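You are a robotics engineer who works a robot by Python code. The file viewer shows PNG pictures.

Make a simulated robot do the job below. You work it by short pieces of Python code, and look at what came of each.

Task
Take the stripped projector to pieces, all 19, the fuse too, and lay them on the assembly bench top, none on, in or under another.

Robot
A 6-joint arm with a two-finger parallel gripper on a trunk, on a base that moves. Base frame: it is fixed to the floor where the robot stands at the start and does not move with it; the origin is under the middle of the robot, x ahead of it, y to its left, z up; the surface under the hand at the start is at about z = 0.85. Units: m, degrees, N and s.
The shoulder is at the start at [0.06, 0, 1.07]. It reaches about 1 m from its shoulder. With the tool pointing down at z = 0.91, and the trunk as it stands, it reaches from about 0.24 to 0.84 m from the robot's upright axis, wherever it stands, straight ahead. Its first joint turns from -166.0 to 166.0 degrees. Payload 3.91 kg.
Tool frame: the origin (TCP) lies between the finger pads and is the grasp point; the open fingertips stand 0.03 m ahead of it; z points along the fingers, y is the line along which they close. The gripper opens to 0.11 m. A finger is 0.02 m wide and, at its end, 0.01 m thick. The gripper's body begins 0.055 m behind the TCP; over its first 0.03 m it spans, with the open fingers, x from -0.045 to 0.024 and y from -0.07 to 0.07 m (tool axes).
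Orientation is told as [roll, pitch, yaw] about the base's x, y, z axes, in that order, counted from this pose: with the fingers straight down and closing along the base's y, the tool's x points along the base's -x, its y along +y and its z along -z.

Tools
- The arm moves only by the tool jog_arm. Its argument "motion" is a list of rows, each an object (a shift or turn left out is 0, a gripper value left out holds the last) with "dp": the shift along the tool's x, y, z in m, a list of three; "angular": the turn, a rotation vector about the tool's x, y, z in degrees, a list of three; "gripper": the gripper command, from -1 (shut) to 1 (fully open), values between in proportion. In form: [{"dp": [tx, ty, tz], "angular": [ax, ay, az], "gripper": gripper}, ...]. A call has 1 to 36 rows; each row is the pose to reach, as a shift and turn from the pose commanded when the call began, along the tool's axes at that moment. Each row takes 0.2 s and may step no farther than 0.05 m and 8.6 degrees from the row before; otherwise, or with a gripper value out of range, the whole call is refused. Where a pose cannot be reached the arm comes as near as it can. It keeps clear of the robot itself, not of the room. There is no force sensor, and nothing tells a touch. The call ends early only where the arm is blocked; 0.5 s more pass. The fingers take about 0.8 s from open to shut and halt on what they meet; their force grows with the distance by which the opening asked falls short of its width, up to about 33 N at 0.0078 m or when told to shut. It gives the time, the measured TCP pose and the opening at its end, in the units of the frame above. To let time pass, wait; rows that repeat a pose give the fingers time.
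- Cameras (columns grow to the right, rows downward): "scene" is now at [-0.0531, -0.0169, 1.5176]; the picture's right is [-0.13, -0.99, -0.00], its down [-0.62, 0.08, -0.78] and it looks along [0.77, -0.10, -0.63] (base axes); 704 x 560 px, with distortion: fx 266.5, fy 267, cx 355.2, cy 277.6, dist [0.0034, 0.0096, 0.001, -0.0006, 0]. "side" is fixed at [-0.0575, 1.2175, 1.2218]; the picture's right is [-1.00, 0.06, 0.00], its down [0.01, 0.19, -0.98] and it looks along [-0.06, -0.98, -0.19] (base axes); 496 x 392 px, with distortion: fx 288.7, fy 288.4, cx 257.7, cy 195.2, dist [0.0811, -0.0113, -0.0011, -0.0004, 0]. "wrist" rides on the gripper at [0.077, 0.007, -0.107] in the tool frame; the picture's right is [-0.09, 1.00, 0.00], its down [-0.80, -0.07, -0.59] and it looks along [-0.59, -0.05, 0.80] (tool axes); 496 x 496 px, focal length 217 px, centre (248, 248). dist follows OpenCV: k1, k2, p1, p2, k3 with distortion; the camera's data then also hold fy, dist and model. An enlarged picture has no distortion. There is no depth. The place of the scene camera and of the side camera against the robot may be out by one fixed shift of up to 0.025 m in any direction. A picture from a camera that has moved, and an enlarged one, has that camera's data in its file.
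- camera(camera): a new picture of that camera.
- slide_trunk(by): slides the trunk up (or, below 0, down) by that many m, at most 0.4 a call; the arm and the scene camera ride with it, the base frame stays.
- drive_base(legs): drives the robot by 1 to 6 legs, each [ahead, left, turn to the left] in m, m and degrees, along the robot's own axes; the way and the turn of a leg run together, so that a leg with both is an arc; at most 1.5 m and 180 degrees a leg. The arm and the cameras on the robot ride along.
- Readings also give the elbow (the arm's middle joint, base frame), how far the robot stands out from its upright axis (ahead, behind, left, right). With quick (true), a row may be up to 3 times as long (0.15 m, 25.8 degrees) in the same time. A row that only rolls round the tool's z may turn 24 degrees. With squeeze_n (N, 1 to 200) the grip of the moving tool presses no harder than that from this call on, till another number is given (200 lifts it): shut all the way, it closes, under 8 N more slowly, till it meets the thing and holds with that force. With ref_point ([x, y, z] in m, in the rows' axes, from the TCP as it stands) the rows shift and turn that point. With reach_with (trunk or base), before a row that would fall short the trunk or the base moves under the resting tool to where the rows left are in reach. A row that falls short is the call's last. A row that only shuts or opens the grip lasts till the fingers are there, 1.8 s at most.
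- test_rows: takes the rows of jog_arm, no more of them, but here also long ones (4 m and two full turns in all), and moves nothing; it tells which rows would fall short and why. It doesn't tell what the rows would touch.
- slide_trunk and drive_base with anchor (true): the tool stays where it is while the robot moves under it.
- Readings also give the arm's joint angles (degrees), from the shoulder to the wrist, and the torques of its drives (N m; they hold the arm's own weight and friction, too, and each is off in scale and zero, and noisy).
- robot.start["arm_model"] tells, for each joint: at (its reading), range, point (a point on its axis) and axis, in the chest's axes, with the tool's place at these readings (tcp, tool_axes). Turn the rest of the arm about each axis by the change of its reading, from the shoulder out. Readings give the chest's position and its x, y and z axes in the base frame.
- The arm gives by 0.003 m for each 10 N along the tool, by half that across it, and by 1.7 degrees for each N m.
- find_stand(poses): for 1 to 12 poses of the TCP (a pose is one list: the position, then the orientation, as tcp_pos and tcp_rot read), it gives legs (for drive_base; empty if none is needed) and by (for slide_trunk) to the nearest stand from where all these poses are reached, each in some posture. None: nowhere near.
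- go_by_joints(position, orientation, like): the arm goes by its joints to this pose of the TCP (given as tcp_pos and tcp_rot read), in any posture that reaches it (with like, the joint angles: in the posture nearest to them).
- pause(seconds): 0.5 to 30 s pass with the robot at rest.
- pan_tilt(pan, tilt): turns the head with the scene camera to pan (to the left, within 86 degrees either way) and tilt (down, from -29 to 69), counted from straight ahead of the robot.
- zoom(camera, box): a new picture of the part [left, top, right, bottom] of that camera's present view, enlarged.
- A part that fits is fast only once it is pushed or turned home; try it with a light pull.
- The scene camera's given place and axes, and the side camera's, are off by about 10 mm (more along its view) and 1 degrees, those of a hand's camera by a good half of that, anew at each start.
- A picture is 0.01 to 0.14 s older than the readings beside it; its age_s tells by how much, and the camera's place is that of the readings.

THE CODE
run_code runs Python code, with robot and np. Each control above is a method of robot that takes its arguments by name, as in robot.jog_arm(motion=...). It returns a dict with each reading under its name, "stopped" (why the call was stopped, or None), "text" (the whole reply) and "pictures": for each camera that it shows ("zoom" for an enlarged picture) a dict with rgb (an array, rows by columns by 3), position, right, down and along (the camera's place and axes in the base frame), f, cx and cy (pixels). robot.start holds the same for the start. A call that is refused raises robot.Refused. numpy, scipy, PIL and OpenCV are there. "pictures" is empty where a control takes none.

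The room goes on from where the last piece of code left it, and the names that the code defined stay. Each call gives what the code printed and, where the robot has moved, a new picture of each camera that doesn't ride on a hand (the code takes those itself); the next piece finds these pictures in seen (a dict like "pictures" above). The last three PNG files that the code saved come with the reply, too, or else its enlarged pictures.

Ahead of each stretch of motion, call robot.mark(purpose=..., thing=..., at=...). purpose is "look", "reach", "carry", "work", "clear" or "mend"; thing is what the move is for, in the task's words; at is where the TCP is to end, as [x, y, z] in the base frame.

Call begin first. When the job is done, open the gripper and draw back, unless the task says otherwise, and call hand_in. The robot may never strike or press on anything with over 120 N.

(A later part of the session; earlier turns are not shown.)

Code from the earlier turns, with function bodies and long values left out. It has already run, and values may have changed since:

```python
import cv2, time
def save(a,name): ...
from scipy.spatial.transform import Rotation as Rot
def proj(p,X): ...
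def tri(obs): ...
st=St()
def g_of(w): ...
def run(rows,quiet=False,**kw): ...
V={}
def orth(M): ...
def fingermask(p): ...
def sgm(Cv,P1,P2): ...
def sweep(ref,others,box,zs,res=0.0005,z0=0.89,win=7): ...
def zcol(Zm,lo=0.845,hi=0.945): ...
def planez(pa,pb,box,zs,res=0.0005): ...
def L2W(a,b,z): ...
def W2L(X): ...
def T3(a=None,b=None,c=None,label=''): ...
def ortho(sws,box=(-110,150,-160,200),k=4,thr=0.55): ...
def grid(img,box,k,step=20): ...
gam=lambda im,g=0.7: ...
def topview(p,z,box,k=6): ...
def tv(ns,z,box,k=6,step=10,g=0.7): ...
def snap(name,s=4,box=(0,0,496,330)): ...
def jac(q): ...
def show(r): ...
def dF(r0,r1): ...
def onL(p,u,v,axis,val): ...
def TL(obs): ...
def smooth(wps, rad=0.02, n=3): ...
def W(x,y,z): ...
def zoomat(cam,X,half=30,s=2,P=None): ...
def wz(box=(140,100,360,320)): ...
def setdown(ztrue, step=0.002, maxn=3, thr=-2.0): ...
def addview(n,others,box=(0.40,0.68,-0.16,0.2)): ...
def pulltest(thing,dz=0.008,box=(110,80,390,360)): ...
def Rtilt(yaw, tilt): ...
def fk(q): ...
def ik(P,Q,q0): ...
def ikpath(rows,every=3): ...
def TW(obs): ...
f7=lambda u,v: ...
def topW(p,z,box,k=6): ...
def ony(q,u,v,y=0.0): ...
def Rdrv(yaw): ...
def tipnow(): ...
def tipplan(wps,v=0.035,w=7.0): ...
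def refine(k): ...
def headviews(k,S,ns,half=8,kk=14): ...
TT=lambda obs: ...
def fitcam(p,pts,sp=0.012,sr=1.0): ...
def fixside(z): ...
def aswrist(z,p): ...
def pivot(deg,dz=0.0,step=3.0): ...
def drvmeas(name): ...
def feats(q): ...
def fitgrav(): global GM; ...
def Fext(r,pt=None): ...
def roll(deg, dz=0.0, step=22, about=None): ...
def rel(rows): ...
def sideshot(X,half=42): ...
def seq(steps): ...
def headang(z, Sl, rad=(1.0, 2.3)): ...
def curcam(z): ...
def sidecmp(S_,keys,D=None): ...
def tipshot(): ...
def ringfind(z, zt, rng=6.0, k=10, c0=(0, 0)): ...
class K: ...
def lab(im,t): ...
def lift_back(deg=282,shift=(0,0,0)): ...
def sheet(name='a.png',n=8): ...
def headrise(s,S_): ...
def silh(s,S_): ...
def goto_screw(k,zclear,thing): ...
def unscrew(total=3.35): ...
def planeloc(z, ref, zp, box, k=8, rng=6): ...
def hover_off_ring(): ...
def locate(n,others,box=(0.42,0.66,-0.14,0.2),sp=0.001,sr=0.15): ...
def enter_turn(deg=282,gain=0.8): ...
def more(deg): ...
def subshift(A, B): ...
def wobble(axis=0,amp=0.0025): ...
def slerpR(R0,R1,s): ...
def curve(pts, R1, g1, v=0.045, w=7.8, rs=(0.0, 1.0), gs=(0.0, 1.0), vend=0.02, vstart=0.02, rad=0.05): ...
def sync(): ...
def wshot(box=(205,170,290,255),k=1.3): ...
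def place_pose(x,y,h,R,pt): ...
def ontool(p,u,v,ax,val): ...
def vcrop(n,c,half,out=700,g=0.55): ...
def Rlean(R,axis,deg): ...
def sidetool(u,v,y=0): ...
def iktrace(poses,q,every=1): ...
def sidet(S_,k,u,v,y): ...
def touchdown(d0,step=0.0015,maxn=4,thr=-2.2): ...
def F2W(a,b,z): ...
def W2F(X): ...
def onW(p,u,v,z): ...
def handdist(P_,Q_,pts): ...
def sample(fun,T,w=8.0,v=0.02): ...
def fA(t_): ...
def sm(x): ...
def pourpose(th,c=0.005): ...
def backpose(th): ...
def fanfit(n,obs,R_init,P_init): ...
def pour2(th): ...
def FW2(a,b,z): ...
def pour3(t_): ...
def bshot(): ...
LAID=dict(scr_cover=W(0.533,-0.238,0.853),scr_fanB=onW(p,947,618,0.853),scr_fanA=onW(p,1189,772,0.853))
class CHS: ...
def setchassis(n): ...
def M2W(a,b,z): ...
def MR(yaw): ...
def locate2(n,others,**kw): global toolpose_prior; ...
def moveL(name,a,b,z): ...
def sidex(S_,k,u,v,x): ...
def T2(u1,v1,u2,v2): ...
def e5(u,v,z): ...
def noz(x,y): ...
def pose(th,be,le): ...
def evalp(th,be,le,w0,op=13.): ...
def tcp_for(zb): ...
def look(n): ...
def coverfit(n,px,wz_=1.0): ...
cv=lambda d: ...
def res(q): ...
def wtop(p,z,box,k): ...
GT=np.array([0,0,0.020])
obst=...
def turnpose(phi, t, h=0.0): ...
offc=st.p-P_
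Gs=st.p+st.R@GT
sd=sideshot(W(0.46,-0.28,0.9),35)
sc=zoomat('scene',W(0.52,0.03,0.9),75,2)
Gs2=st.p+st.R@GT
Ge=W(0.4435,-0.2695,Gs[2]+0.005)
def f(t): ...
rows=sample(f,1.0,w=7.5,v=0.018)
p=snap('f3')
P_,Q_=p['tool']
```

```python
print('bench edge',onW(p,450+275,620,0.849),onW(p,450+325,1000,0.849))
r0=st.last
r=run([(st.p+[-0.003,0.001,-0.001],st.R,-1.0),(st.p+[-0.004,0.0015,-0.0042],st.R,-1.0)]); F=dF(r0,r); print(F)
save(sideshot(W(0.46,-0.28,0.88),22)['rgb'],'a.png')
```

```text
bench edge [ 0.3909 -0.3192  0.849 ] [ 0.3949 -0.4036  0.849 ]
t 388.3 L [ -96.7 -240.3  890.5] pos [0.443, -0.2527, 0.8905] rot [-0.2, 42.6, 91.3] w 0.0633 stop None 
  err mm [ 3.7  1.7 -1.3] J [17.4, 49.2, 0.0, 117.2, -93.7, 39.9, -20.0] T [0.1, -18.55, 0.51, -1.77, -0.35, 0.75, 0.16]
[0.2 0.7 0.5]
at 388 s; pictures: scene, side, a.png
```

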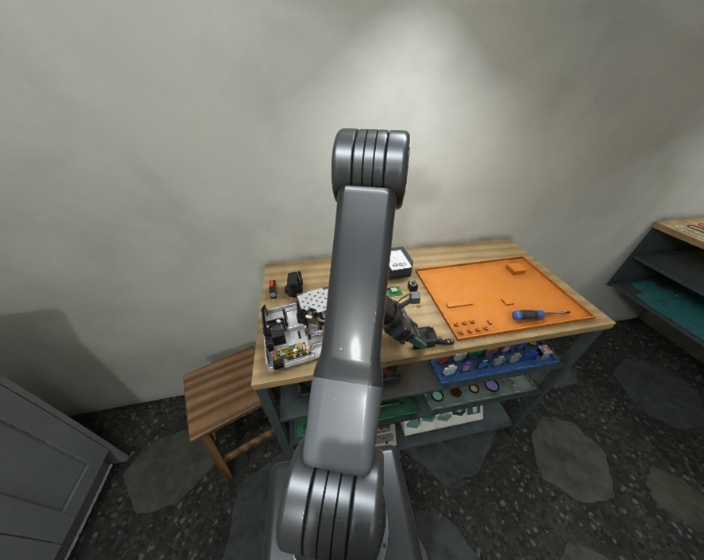

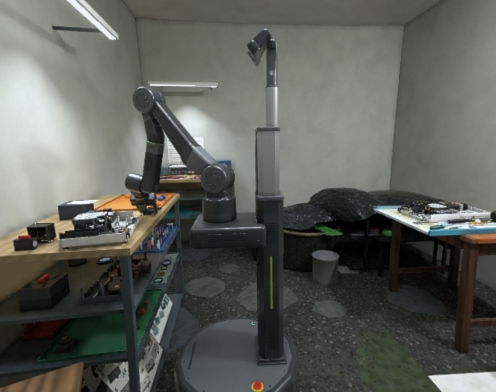

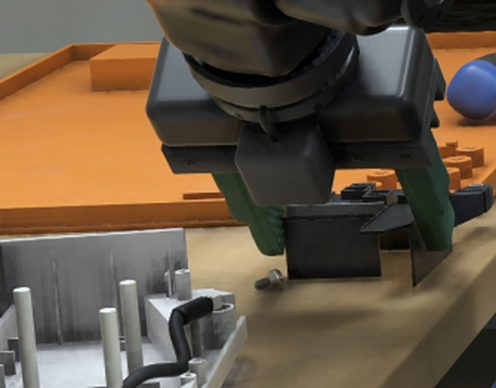

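```python
X=L2W(21,-2.8,917.8); out=[]
for n,p in V.items():
    if n[0] in 'ef' or 'tool' not in p: continue
    d=X-np.array(p['position']); 
    if d@np.array(p['along'])<=0: continue
    u,v=proj(p,[X])[0]; H_,W_=p['rgb'].shape[:2]
    if 60<u<W_-60 and 60<v<H_-60:
        dl=Rot.from_euler('z',-9.2,degrees=True).apply(-d); out.append((round(np.linalg.norm(d)*1000),n,(dl*1000).round().tolist(),round(p['f'])))
out.sort()
for o in out[:40]: print(o)
```

```text
(97, 'p23', [-19.0, 15.0, 94.0], 868)
(106, 'p22', [-26.0, 13.0, 102.0], 868)
(120, 'p21', [-21.0, 13.0, 118.0], 868)
(168, 'p2', [-93.0, 88.0, 108.0], 868)
(178, 'p1', [-92.0, 90.0, 122.0], 868)
(179, 'p24', [-21.0, 14.0, 177.0], 868)
(180, 'd1', [-126.0, -11.0, 128.0], 868)
(194, 'l1', [-12.0, 99.0, 166.0], 868)
(199, 'p13', [-19.0, 140.0, 140.0], 868)
(206, 'b1', [-128.0, -11.0, 162.0], 868)
(206, 'p20', [-17.0, 143.0, 147.0], 868)
(208, 'c1', [-123.0, -63.0, 156.0], 868)
(208, 'p5', [-17.0, 145.0, 149.0], 868)
(242, 'w2', [-70.0, 9.0, 232.0], 868)
(253, 'b2', [-64.0, -163.0, 183.0], 868)
(269, 'w3', [-51.0, 127.0, 232.0], 868)
(272, 'w1', [-90.0, -110.0, 231.0], 868)
(280, 't1', [-140.0, 88.0, 226.0], 868)
(285, 't4', [63.0, 69.0, 269.0], 868)
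(287, 't2', [-112.0, 109.0, 241.0], 651)
(294, 't3', [-88.0, 103.0, 261.0], 651)
(300, 't6', [2.0, 92.0, 285.0], 868)
(352, 't5', [103.0, 186.0, 281.0], 868)
at 388 s; pictures: none, as the robot has not moved
```

```python
def around(n,X,half_mm=28,size=500):
    p=V[n]; u,v=proj(p,[X])[0]; dist=(X-np.array(p['position']))@np.array(p['along']); h=half_mm/1000*p['f']/dist
    k=size/(2*h); Mx=np.array([[k,0,size/2-k*u],[0,k,size/2-k*v]]); im=cv2.warpAffine(p['rgb'],Mx,(size,size),flags=cv2.INTER_CUBIC)
    im=gam(im).copy(); cv2.putText(im,n,(5,15),0,0.5,(255,0,0),1); AR[n]=(u,v,k,size); return im
AR={}
def arpx(n,x,y): u,v,k,size=AR[n]; return (V[n],u+((x%size)-size/2)/k,v+((y%size)-size/2)/k)
X=L2W(18,-5,915)
save(np.vstack([np.hstack([around(n,X) for n in ns]) for ns in(['p24','p22','p2'],['d1','b2','w2'])]),'a.png')
```

```text
at 388 s; pictures: a.png
```

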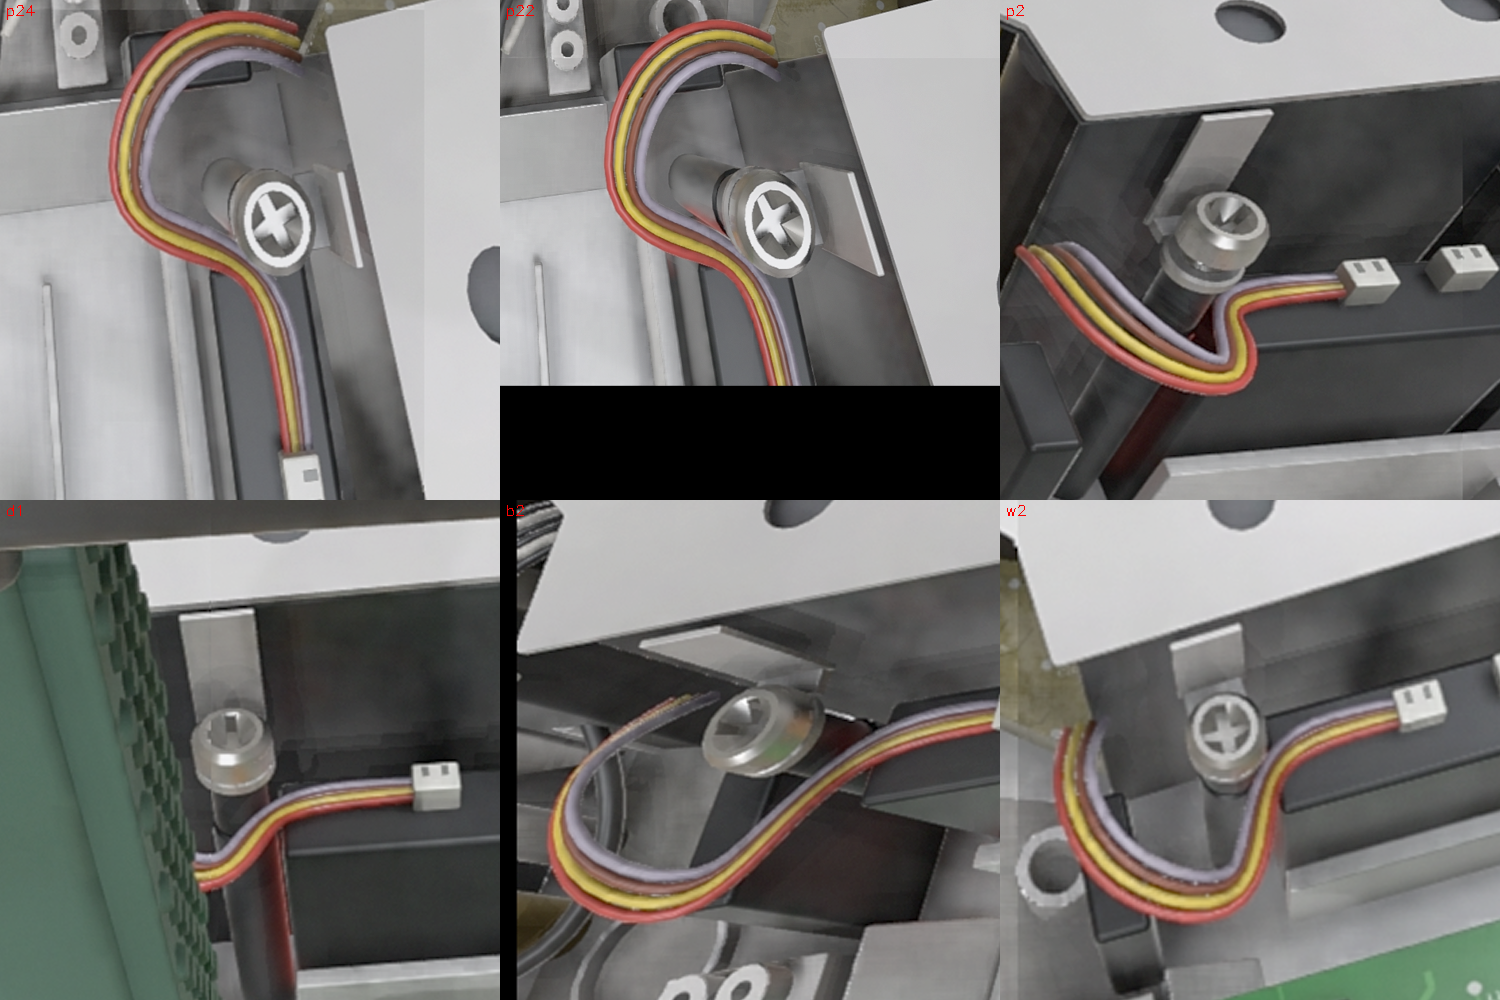

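```python
PL={'p24':[(295,38),(250,27),(200,35),(160,60),(135,100),(124,150),(124,195),(140,222),(180,242),(225,258),(255,282),(275,330),(286,390),(292,445)],
'p2':[(1035,250),(1060,268),(1090,305),(1130,345),(1170,368),(1210,380),(1235,372),(1242,345),(1235,320),(1248,300),(1290,293),(1340,291)],
'b2':[(700,698),(640,720),(590,765),(562,820),(565,865),(595,895),(640,903),(690,888),(740,855),(800,800),(860,755),(920,730),(990,720)],
'w2':[(1076,730),(1072,780),(1085,830),(1120,878),(1170,902),(1215,903),(1248,880),(1262,830),(1275,780),(1305,742),(1350,722),(1395,712)]}
def dense(n):
    a_=np.array([arpx(n,*q)[1:] for q in PL[n]]); t=np.linspace(0,len(a_)-1,400); return np.stack([np.interp(t,np.arange(len(a_)),a_[:,i]) for i in(0,1)],1)
DN={n:dense(n) for n in PL}
for q in PL['p24']:
    best=(1e9,)
    for z in np.arange(0.885,0.93,0.0003):
        Y=onW(*arpx('p24',*q),z); e=[np.min(np.linalg.norm(DN[n]-proj(V[n],[Y])[0],axis=1)) for n in('p2','b2','w2')]
        if sum(np.square(e))<best[0]: best=(sum(np.square(e)),Y,e)
    print(np.round(W2L(best[1]),1),np.round(best[2],1))
print('head',np.round(W2L(tri([arpx('b2',735,722),arpx('w2',1226,735),arpx('d1',231,727)])[0]),1))
print('tab top',np.round(W2L(tri([arpx('b2',722,628),arpx('w2',1241,624),arpx('d1',253,609),arpx('p2',1272,111)])[0]),1))
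print('plate corner',np.round(W2L(tri([arpx('b2',519,653),arpx('w2',1056,665),arpx('p2',1085,120),arpx('p24',327,35)])[0]),1))
```

```text
[ 28.5  13.9 905.4] [4.  2.8 1.3]
[ 22.3  15.5 910.5] [1.1 1.4 2.6]
[ 15.8  15.2 912.6] [2.8 2.9 2.2]
[ 10.5  13.2 912.6] [2.  3.1 2.5]
[  7.    9.6 911.7] [0.3 0.8 1.4]
[  5.2   5.  910.2] [0.2 0.5 0.2]
[  4.6   1.  912.3] [0.7 0.7 0.5]
[  6.2  -1.8 909.9] [5.8 2.7 0.5]
[ 10.7  -4.1 907.8] [0.5 1.1 0.5]
[ 15.9  -6.3 905.4] [3.  0.6 2.3]
[ 19.3  -8.9 903.3] [6.2 0.7 2.8]
[ 20.9 -13.4 902.4] [1.3 1.4 0.6]
[ 21.2 -18.5 902.1] [0.2 0.1 2.3]
[ 20.8 -22.7 903.6] [4.2 2.7 1.5]
head [ 20.6  -2.9 916. ]
tab top [ 28.1  -6.7 926.5]
plate corner [ 28.9  13.9 926.3]
at 388 s; pictures: none, as the robot has not moved
```

```python
for ns in (['p2','p24'],['p2','p22']):
    px=dict(p2=(1228,212),p24=(277,224),p22=(778,225))
    print(ns,np.round(W2L(tri([arpx(n,*px[n]) for n in ns])[0]),1))
robot.mark(purpose='clear',thing='lamp duct cover',at=[0.443,-0.245,0.93])
r=run([(st.p,st.R,g_of(0.069)),(st.p,st.R,g_of(0.076))],squeeze_n=200)
LAID['cover']=W(0.44,-0.30,0.865)
YW=9.2-CHS.dy; Rg=Rtilt(YW,8)
HD=M2W(20.6,-2.9,916); print(HD,YW)
def tcp_for(zb,x=-0.0055): return W(HD[0],HD[1],zb)-Rg@np.array([x,0,0.030])
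tg=tcp_for(0.932)+[-0.004,0,0]
rows=curve([st.p+[0,0.012,0.04],W(0.47,-0.12,0.985),tg+[-0.01,-0.02,0.012],tg],Rg,g_of(0.015),rs=(0.08,0.85),gs=(0.15,0.6),v=0.045,vstart=0.012,vend=0.008,rad=0.04)
print(len(rows),[handdist(r_[0],r_[1],obst)[0] for r_ in rows]); ikpath(rows)
robot.mark(purpose='reach',thing='PSU screw',at=[float(x) for x in tcp_for(0.9127)])
r=run(rows)
p=snap('g0')
locate2('g0',['d1','b1','w2','p2','p1'])
save(gam(p['rgb'])[100:1100,450:1550],'b.png'); save(sideshot(HD,22)['rgb'],'a.png')
```

```text
['p2', 'p24'] [ 21.2  -2.7 917.9]
['p2', 'p22'] [ 21.2  -2.8 917.8]
t 389.6 L [ -96.7 -240.7  890. ] pos [0.443, -0.2531, 0.89] rot [0.0, 43.1, 91.5] w 0.0766 stop None 
  err mm [ 3.7  1.3 -1.8] J [17.3, 49.4, 0.0, 117.1, -93.9, 40.4, -19.9] T [1.03, -18.3, 0.29, -1.18, -0.22, 0.63, 0.04]
[0.5179 0.0039 0.916 ] 10.80919571330624
15 [45, 55, 60, 67, 79, 92, 101, 109, 114, 120, 123, 122, 120, 119, 116]
0 [ 0.439 -0.249  0.91 ] [ 16.  47.   0. 117. -89.  41. -24.]
3 [ 0.449 -0.203  0.949] [  7.  41.   0. 110. -52.  47. -34.]
6 [ 0.463 -0.147  0.973] [  1.  38.   0. 101. -29.  56. -31.]
9 [ 0.48  -0.089  0.982] [ -2.  36.   0.  96. -13.  61. -19.]
12 [ 0.499 -0.026  0.975] [-5. 37.  0. 93. -1. 59. -5.]
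14 [0.513 0.004 0.962] [-9. 39.  0. 91. -0. 58. -2.]
t 393.6 L [ 14.6   2.9 962.4] pos [0.5139, 0.0052, 0.9624] rot [0.2, 8.2, 11.0] w 0.0145 stop None 
  err mm [ 1.3  1.5 -0.1] J [-8.9, 39.2, 0.0, 90.9, -0.1, 58.1, -2.1] T [1.24, -18.24, 0.67, -5.5, -0.77, 0.09, 0.06]
g0 [52, 82, 254, 83, 117] shift [-1.9 -0.5 -0.7] [ 0.02 -0.02 -0.07] tool L [ 14.8  -0.7 960.6] [0.26 8.15 9.3 ] cmd L [ 13.    1.6 962.5]
at 394 s; pictures: scene, side, b.png, a.png
```

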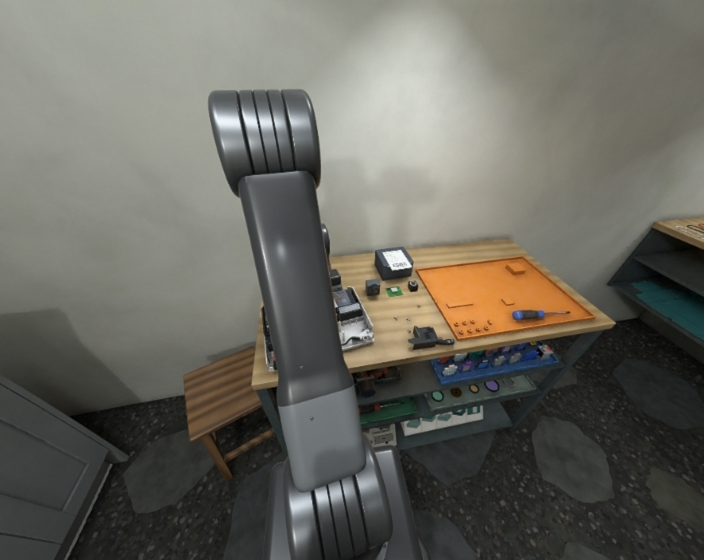

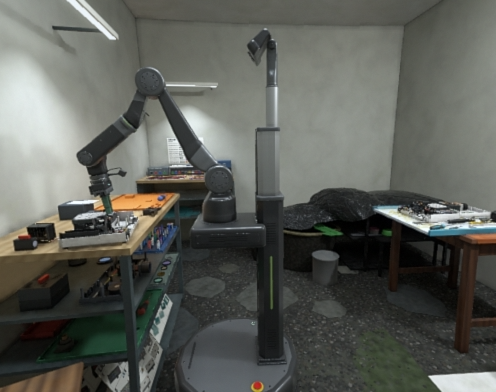

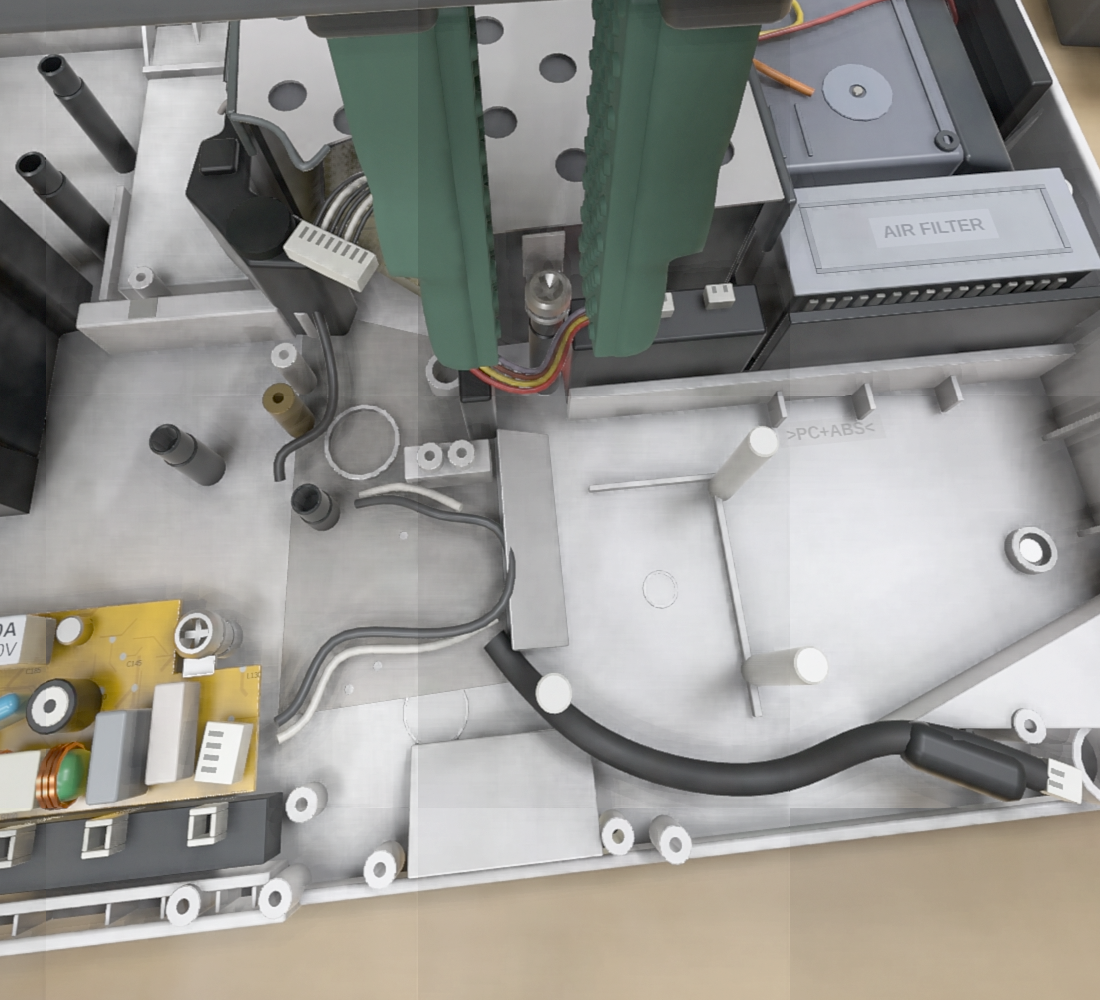

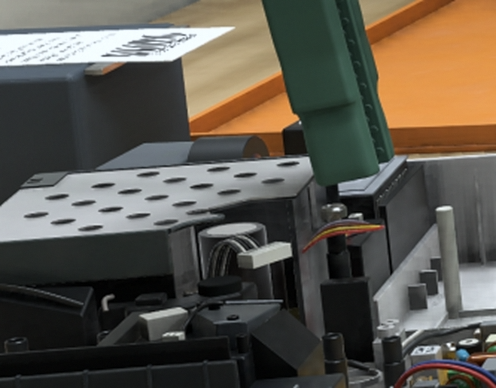

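```python
X=L2W(21.2,-2.8,917)
ims=[around(n,X,14) for n in('g0','p2','d1')]
for im,n in zip(ims,('g0','p2','d1')):
    for z in (914,916,918):
        u,v=proj(V[n],[L2W(21.2,-2.8,z)])[0]; u0,v0,k,size=AR[n]; cv2.circle(im,(int(250+(u-u0)*k),int(250+(v-v0)*k)),2,(255,0,0),-1)
save(np.hstack(ims),'a.png')
```

```text
at 394 s; pictures: a.png
```

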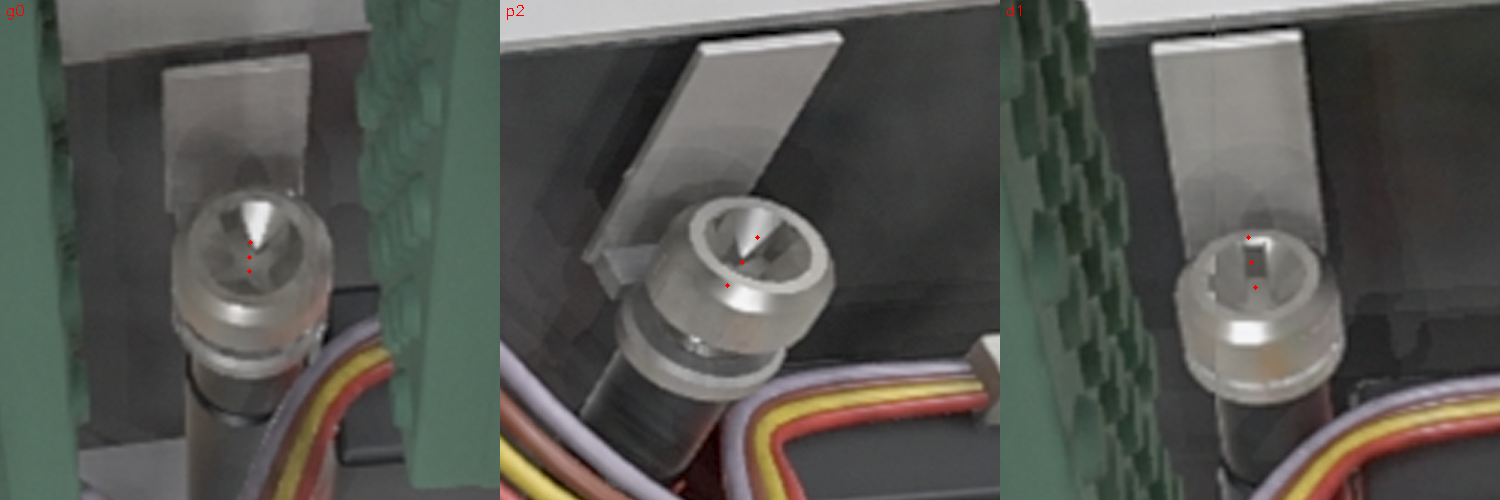

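```python
Rg=Rtilt(YW,5); Rm=Rtilt(9.2,5)
def tgtL(n,a_,b_,z_,Rm,pt):
    Pm=L2W(a_,b_,z_)-Rm@np.array(pt); return st.p+CHS.R.T@(Pm-V[n]['tool'][0])
tg=tgtL('g0',21.2,-3.0,919.5,Rm,[-0.0068,0,0.030]); print(tg-st.p)
r0=st.last
rows=curve([tg+[0,0,0.005],tg],Rg,st.g,rs=(0,0.6),v=0.006,vstart=0.005,vend=0.003,rad=0.003)
r=run(rows); print(dF(r0,r))
def lookL(n,others,X,pt,half=20,side=True):
    p=snap(n); locate2(n,others); P_,Q_=p['tool']; im=around(n,X,half,800); u0,v0,k,size=AR[n]
    for Y,c in[(X,(255,0,0)),(P_+Q_@np.array(pt),(0,255,0))]:
        u,v=proj(p,[Y])[0]; cv2.circle(im,(int(size/2+(u-u0)*k),int(size/2+(v-v0)*k)),3,c,-1)
    save(im,'b.png'); print('target in tool',(Q_.T@(X-P_)*1000).round(1))
    if side: save(sideshot(CHS.R.T@(X-CHS.t),16)['rgb'],'a.png')
lookL('g1',['g0','d1','b1','w2'],L2W(21.2,-3.0,917.4),[-0.0065,0,0.03])
```

```text
[ 0.0026 -0.0019 -0.0106]
t 394.3 L [ 16.2   0.8 952.9] pos [0.5159, 0.0034, 0.9529] rot [0.1, 5.3, 11.0] w 0.0145 stop None 
  err mm [0.7 1.6 1. ] J [-8.7, 39.3, 0.0, 92.6, -0.2, 53.3, -2.3] T [1.23, -20.08, 0.01, -5.57, -0.74, 0.03, 0.03]
[-0.1  0.7  2.5]
g1 [850, 51, 84, 212] shift [-0.9 -0.4 -0.5] [-0.01 -0.07 -0.05] tool L [ 17.3  -3.2 951.5] [0.1  5.18 9.31] cmd L [ 15.3  -0.6 951.9]
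target in tool [-7.   0.1 33.6]
at 394 s; pictures: scene, side, b.png, a.png
```

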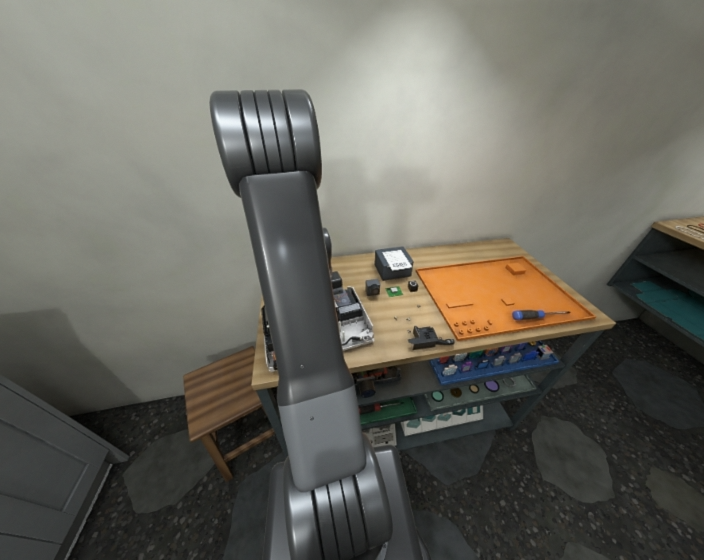

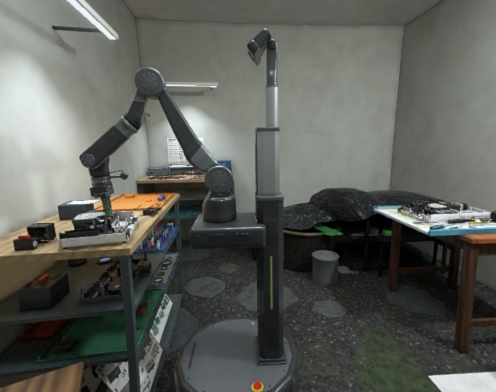

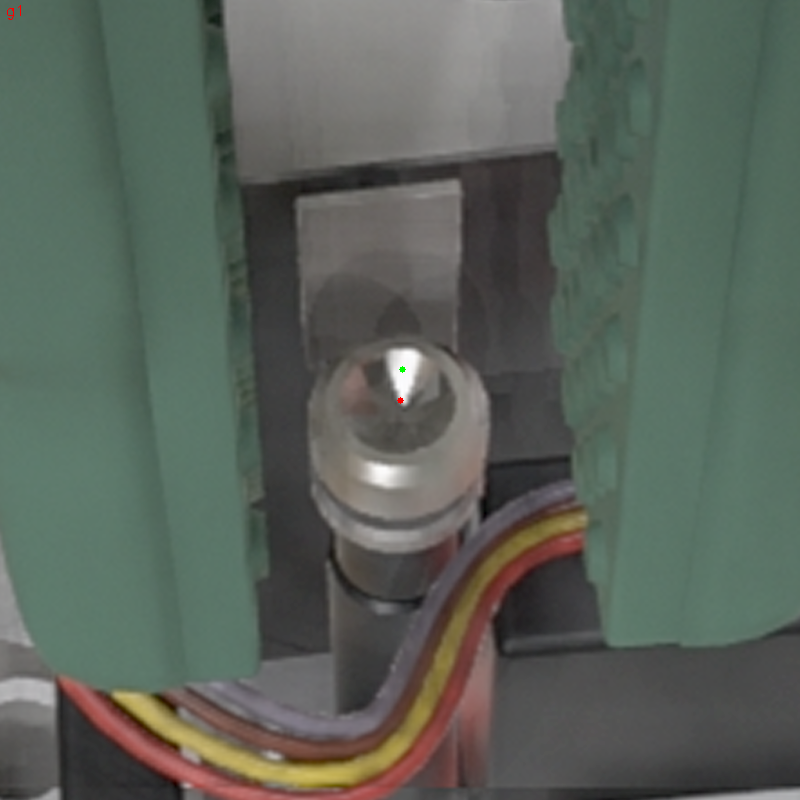

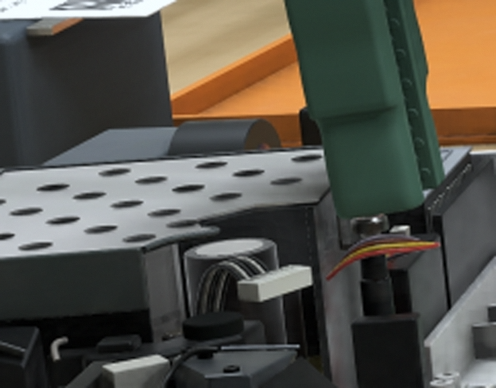

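```python
r0=st.last
d=np.array([0.0004,0.0001,-0.0070])
r=run([(st.p+d*0.55,st.R,st.g),(st.p+d,st.R,st.g)]); F=dF(r0,r); print(F)
i0=wshot(k=1.2); s0=sideshot(HD,16)['rgb']
if abs(F[2])<3.5:
    r=run([(st.p,st.R,-1.0)],squeeze_n=12); print(dF(r0,r))
i1=wshot(k=1.2)
save(np.hstack([i0,i1]),'b.png'); save(np.hstack([s0,sideshot(HD,16)['rgb']]),'a.png')
```

```text
t 395.0 L [ 16.4   1.  946. ] pos [0.516, 0.0036, 0.946] rot [0.1, 5.2, 11.1] w 0.0144 stop None 
  err mm [0.4 1.7 1.1] J [-8.7, 40.0, 0.0, 92.6, -0.2, 52.5, -2.3] T [0.15, -17.56, 1.0, -4.44, -0.45, -0.07, 0.08]
[-0.   0.8 -5.2]
at 395 s; pictures: scene, side, b.png, a.png
```

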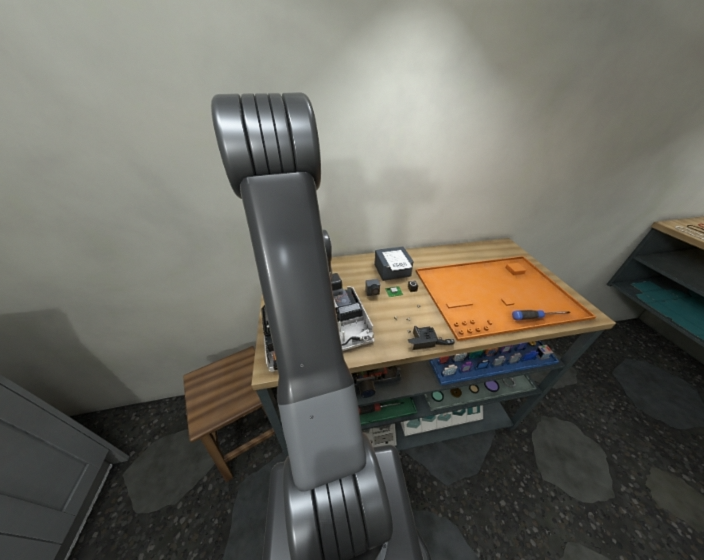

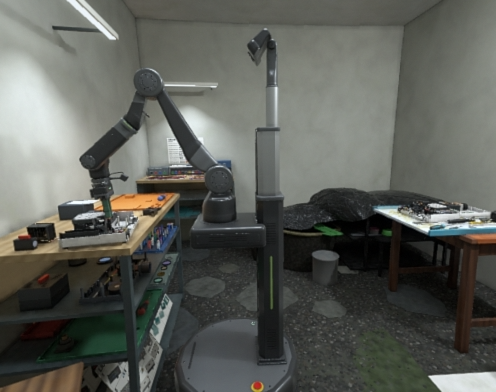

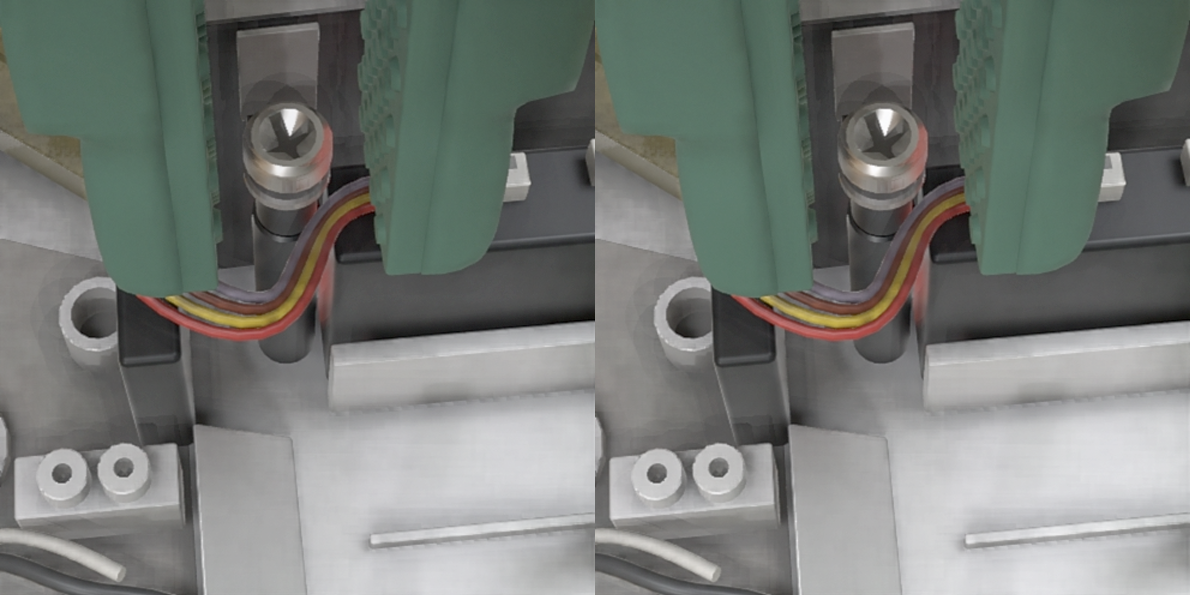

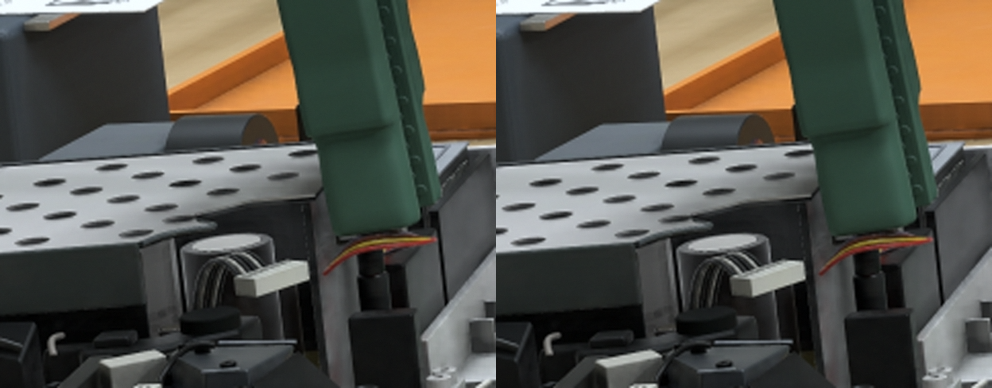

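```python
lookL('g2',['g1','g0','d1','b1'],L2W(21.2,-3.0,917.4),[-0.0065,0,0.03],side=False); print(Fext(st.last),Fext(r0))
```

```text
g2 [776, 770, 68, 76] shift [-0.8 -0.   0.3] [-0.02 -0.01 -0.19] tool L [ 17.8  -3.  945.6] [0.07 5.14 9.31] cmd L [ 15.7  -0.6 944.9]
target in tool [-5.9 -0.1 27.8]
(array([ 0.2,  0.8, -4.4]), 0.01) (array([ 0.2, -0.2,  0.5]), -0.04)
at 395 s; pictures: b.png
```

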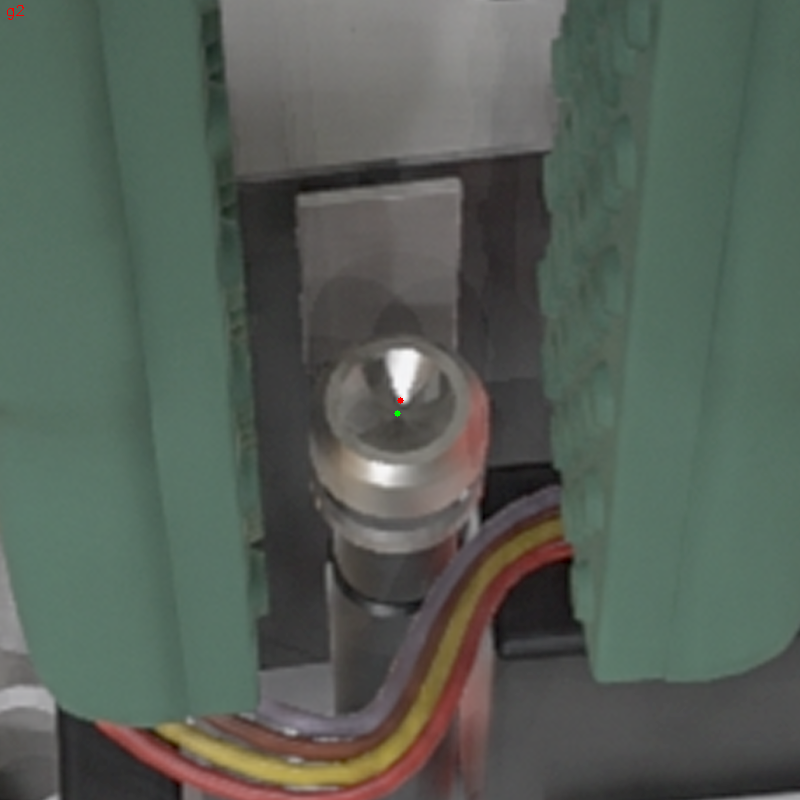

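```python
r=run([(st.p+[0,0,0.0005],st.R,-1.0)],squeeze_n=7); print(Fext(r))
i1=wshot(k=1.2)
save(np.hstack([i0,i1]),'b.png')
```

```text
t 395.8 L [ 16.5   0.9 946. ] pos [0.5161, 0.0035, 0.946] rot [0.3, 5.3, 11.1] w 0.0081 stop None 
  err mm [0.5 1.6 0.6] J [-8.5, 40.0, 0.0, 92.6, 0.1, 52.6, -2.6] T [1.88, -17.81, 0.39, -4.64, -0.97, 0.1, 0.03]
(array([ 0. , -2.5, -3.3]), -0.05)
at 396 s; pictures: scene, side, b.png
```

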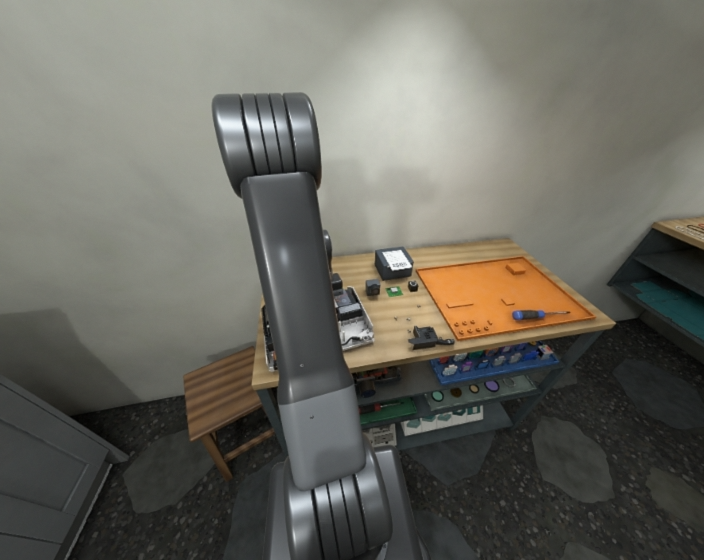

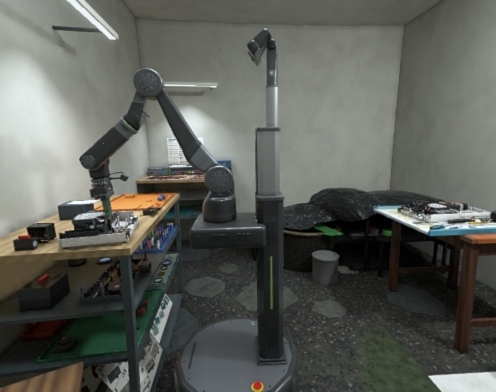

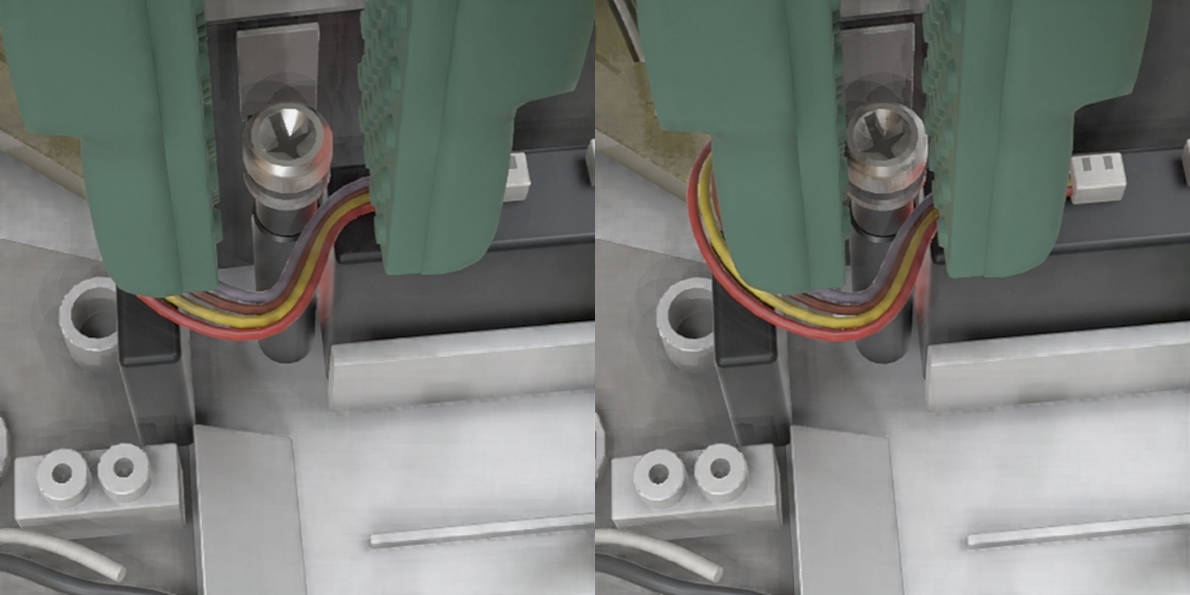

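```python
robot.mark(purpose='carry',thing='PSU screw',at=[0.53,-0.30,0.886])
p0=st.p.copy()
r=run([(p0+[0,0.0003,0.003],st.R,-1.0),(p0+[0,0.0003,0.007],st.R,-1.0),(p0+[0,0.0003,0.013],st.R,-1.0),(p0+[-0.002,0,0.022],st.R,-1.0)],squeeze_n=9); print(Fext(r))
i1=wshot(k=1.2); s0=sideshot(HD+[0,0,0.01],16)['rgb']
save(i1,'b.png'); save(s0,'a.png')
```

```text
t 397.0 L [ 16.1   0.6 968. ] pos [0.5158, 0.0032, 0.968] rot [0.1, 4.9, 11.1] w 0.0077 stop None 
  err mm [2.2 1.3 0.6] J [-8.7, 37.4, 0.0, 92.2, -0.1, 55.2, -2.4] T [0.36, -18.52, 0.97, -5.97, -0.8, 0.03, 0.09]
(array([ 0.3,  0.1, -0.2]), 0.02)
at 397 s; pictures: scene, side, b.png, a.png
```

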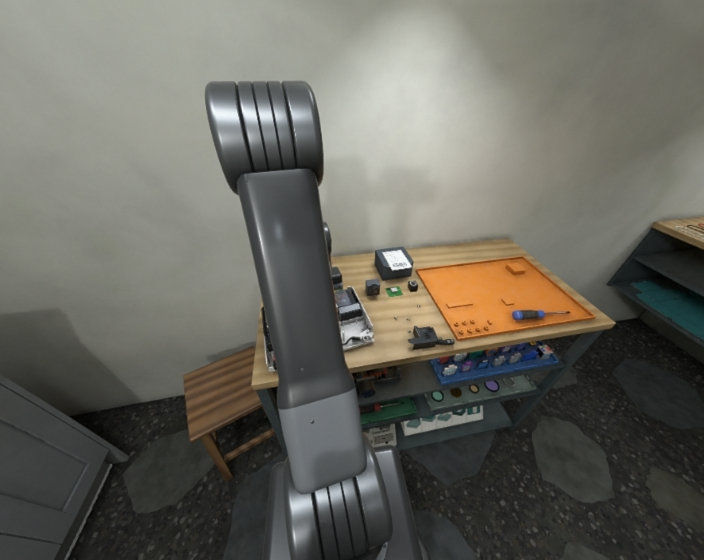

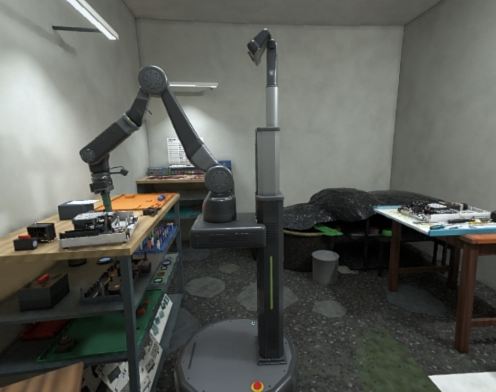

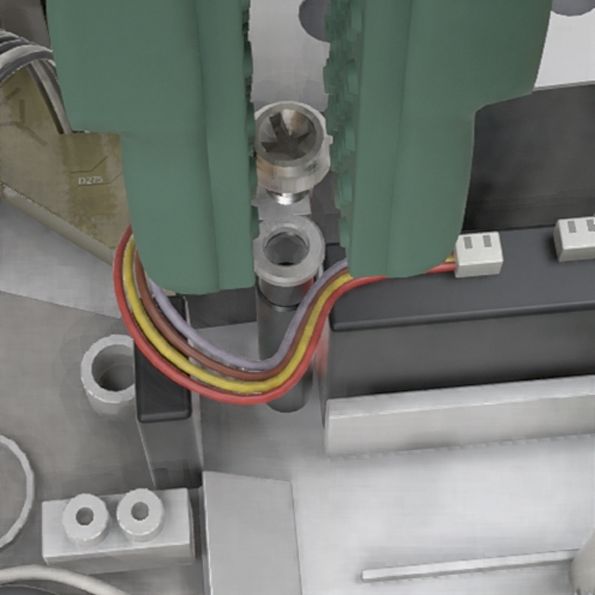

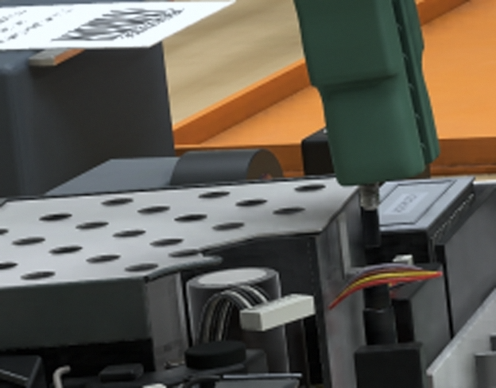

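```python
Rl=Rtilt(0,35); tip=W(0.519,-0.322,0.8485)
Pl=W(tip[0]+0.0174,tip[1],0.8865)
robot.mark(purpose='carry',thing='PSU screw',at=[float(x) for x in Pl])
rows=curve([W(0.505,-0.06,0.98),W(0.525,-0.27,0.96),Pl+[0,0,0.03],Pl+[0,0,0.005]],Rl,-1.0,rs=(0.15,0.85),v=0.04,vstart=0.012,vend=0.006,rad=0.04)
print(len(rows)); r=run(rows)
p=snap('h0'); s=sideshot(tip+[0,0,0.01],16); save(s['rgb'],'a.png'); save(gam(p['rgb'])[100:1100,450:1550],'b.png')
print(Fext(r))
```

```text
12
t 400.5 L [ -13.1 -320.5  889.7] pos [0.5383, -0.3185, 0.8897] rot [0.0, 34.9, 0.2] w 0.0077 stop None 
  err mm [ 1.9  3.5 -1.8] J [22.7, 68.2, 0.0, 53.0, -12.9, 91.5, -19.4] T [1.89, -27.77, 0.64, -5.97, -1.19, 0.49, 0.05]
(array([-1.4, -1.4, -1.8]), -0.02)
at 401 s; pictures: scene, side, a.png, b.png
```

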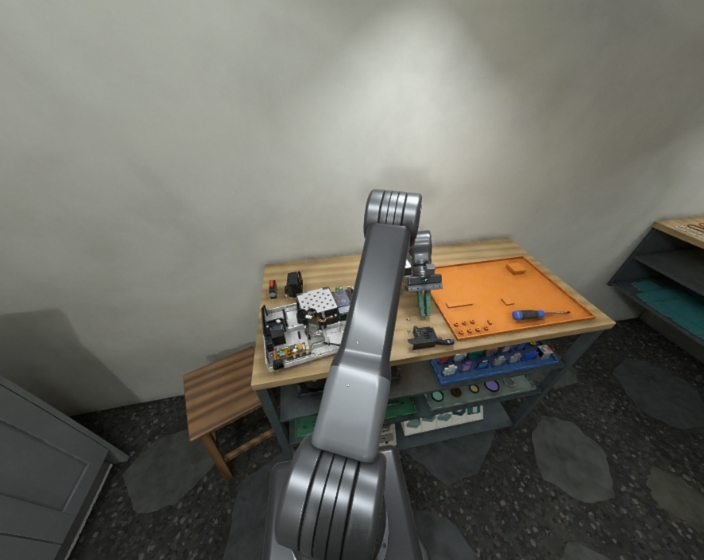

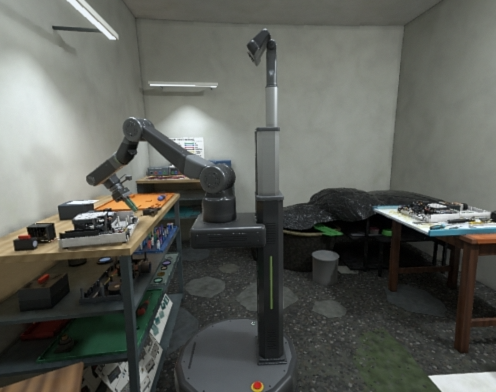

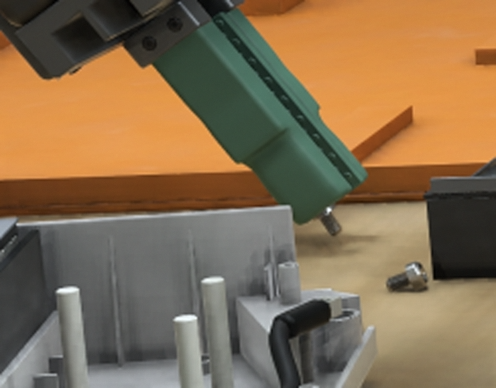

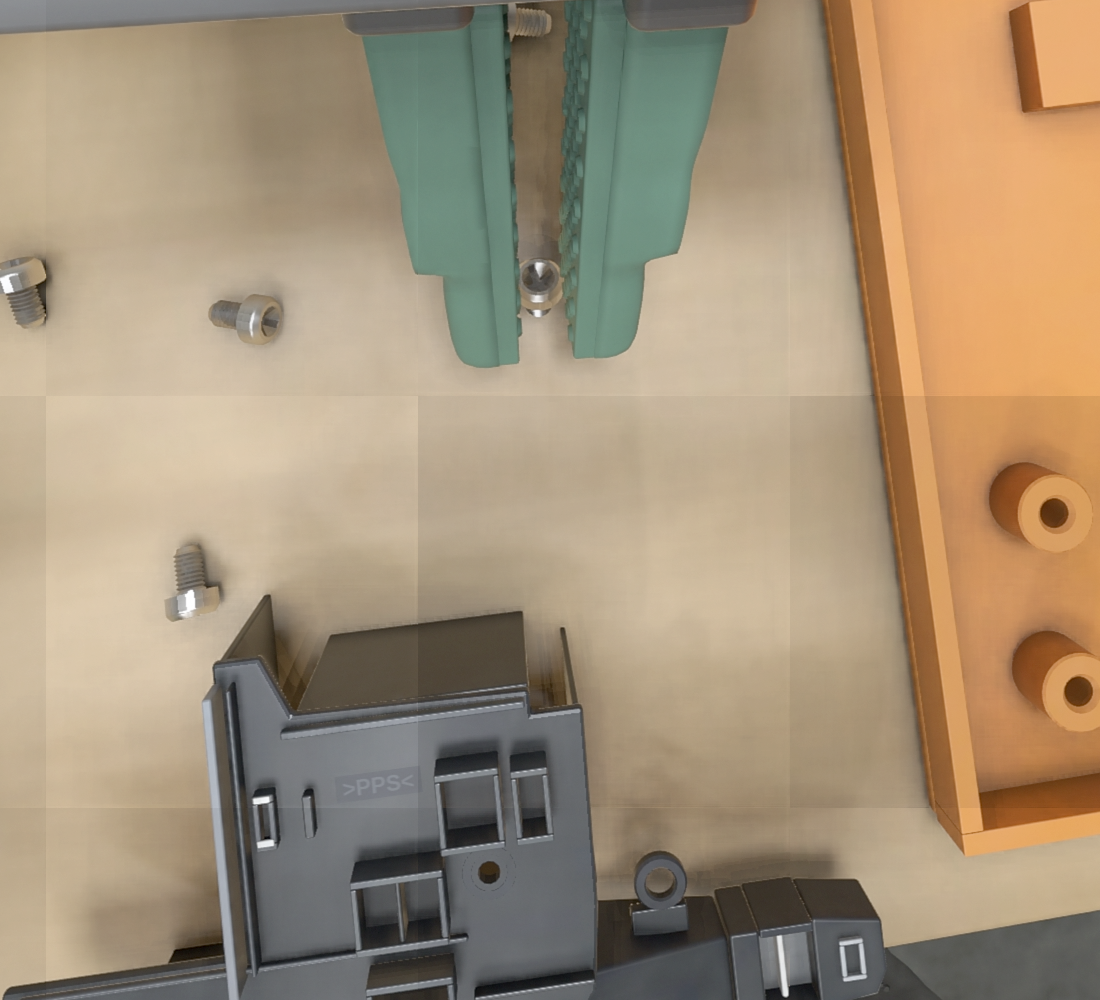

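```python
r0=st.last
r=run([(st.p+[0,0,-0.0025],st.R,-1.0)]); print(dF(r0,r))
r=run([(st.p,st.R,g_of(0.0125))])
save(wshot(k=1.2),'b.png')
box=(0,140,-135,85)
save(tv(['w2','w1'],908,box,4.5),'a.png')
```

```text
t 401.0 L [ -13.5 -321.   888.4] pos [0.538, -0.319, 0.8884] rot [0.0, 35.0, 0.2] w 0.0077 stop None 
  err mm [ 1.6  3.  -0.6] J [22.7, 68.5, 0.0, 52.7, -12.9, 91.4, -19.4] T [0.08, -28.68, 0.17, -6.46, -1.0, 0.62, 0.08]
[1.4 2.  1.9]
t 401.6 L [ -12.6 -321.9  887.6] pos [0.539, -0.3198, 0.8876] rot [0.1, 35.0, 0.3] w 0.0126 stop None 
  err mm [ 2.6  2.2 -1.4] J [22.8, 68.6, 0.0, 52.5, -12.9, 91.6, -19.5] T [0.0, -28.09, 0.27, -6.56, -1.11, 0.5, 0.09]
at 402 s; pictures: scene, side, b.png, a.png
```

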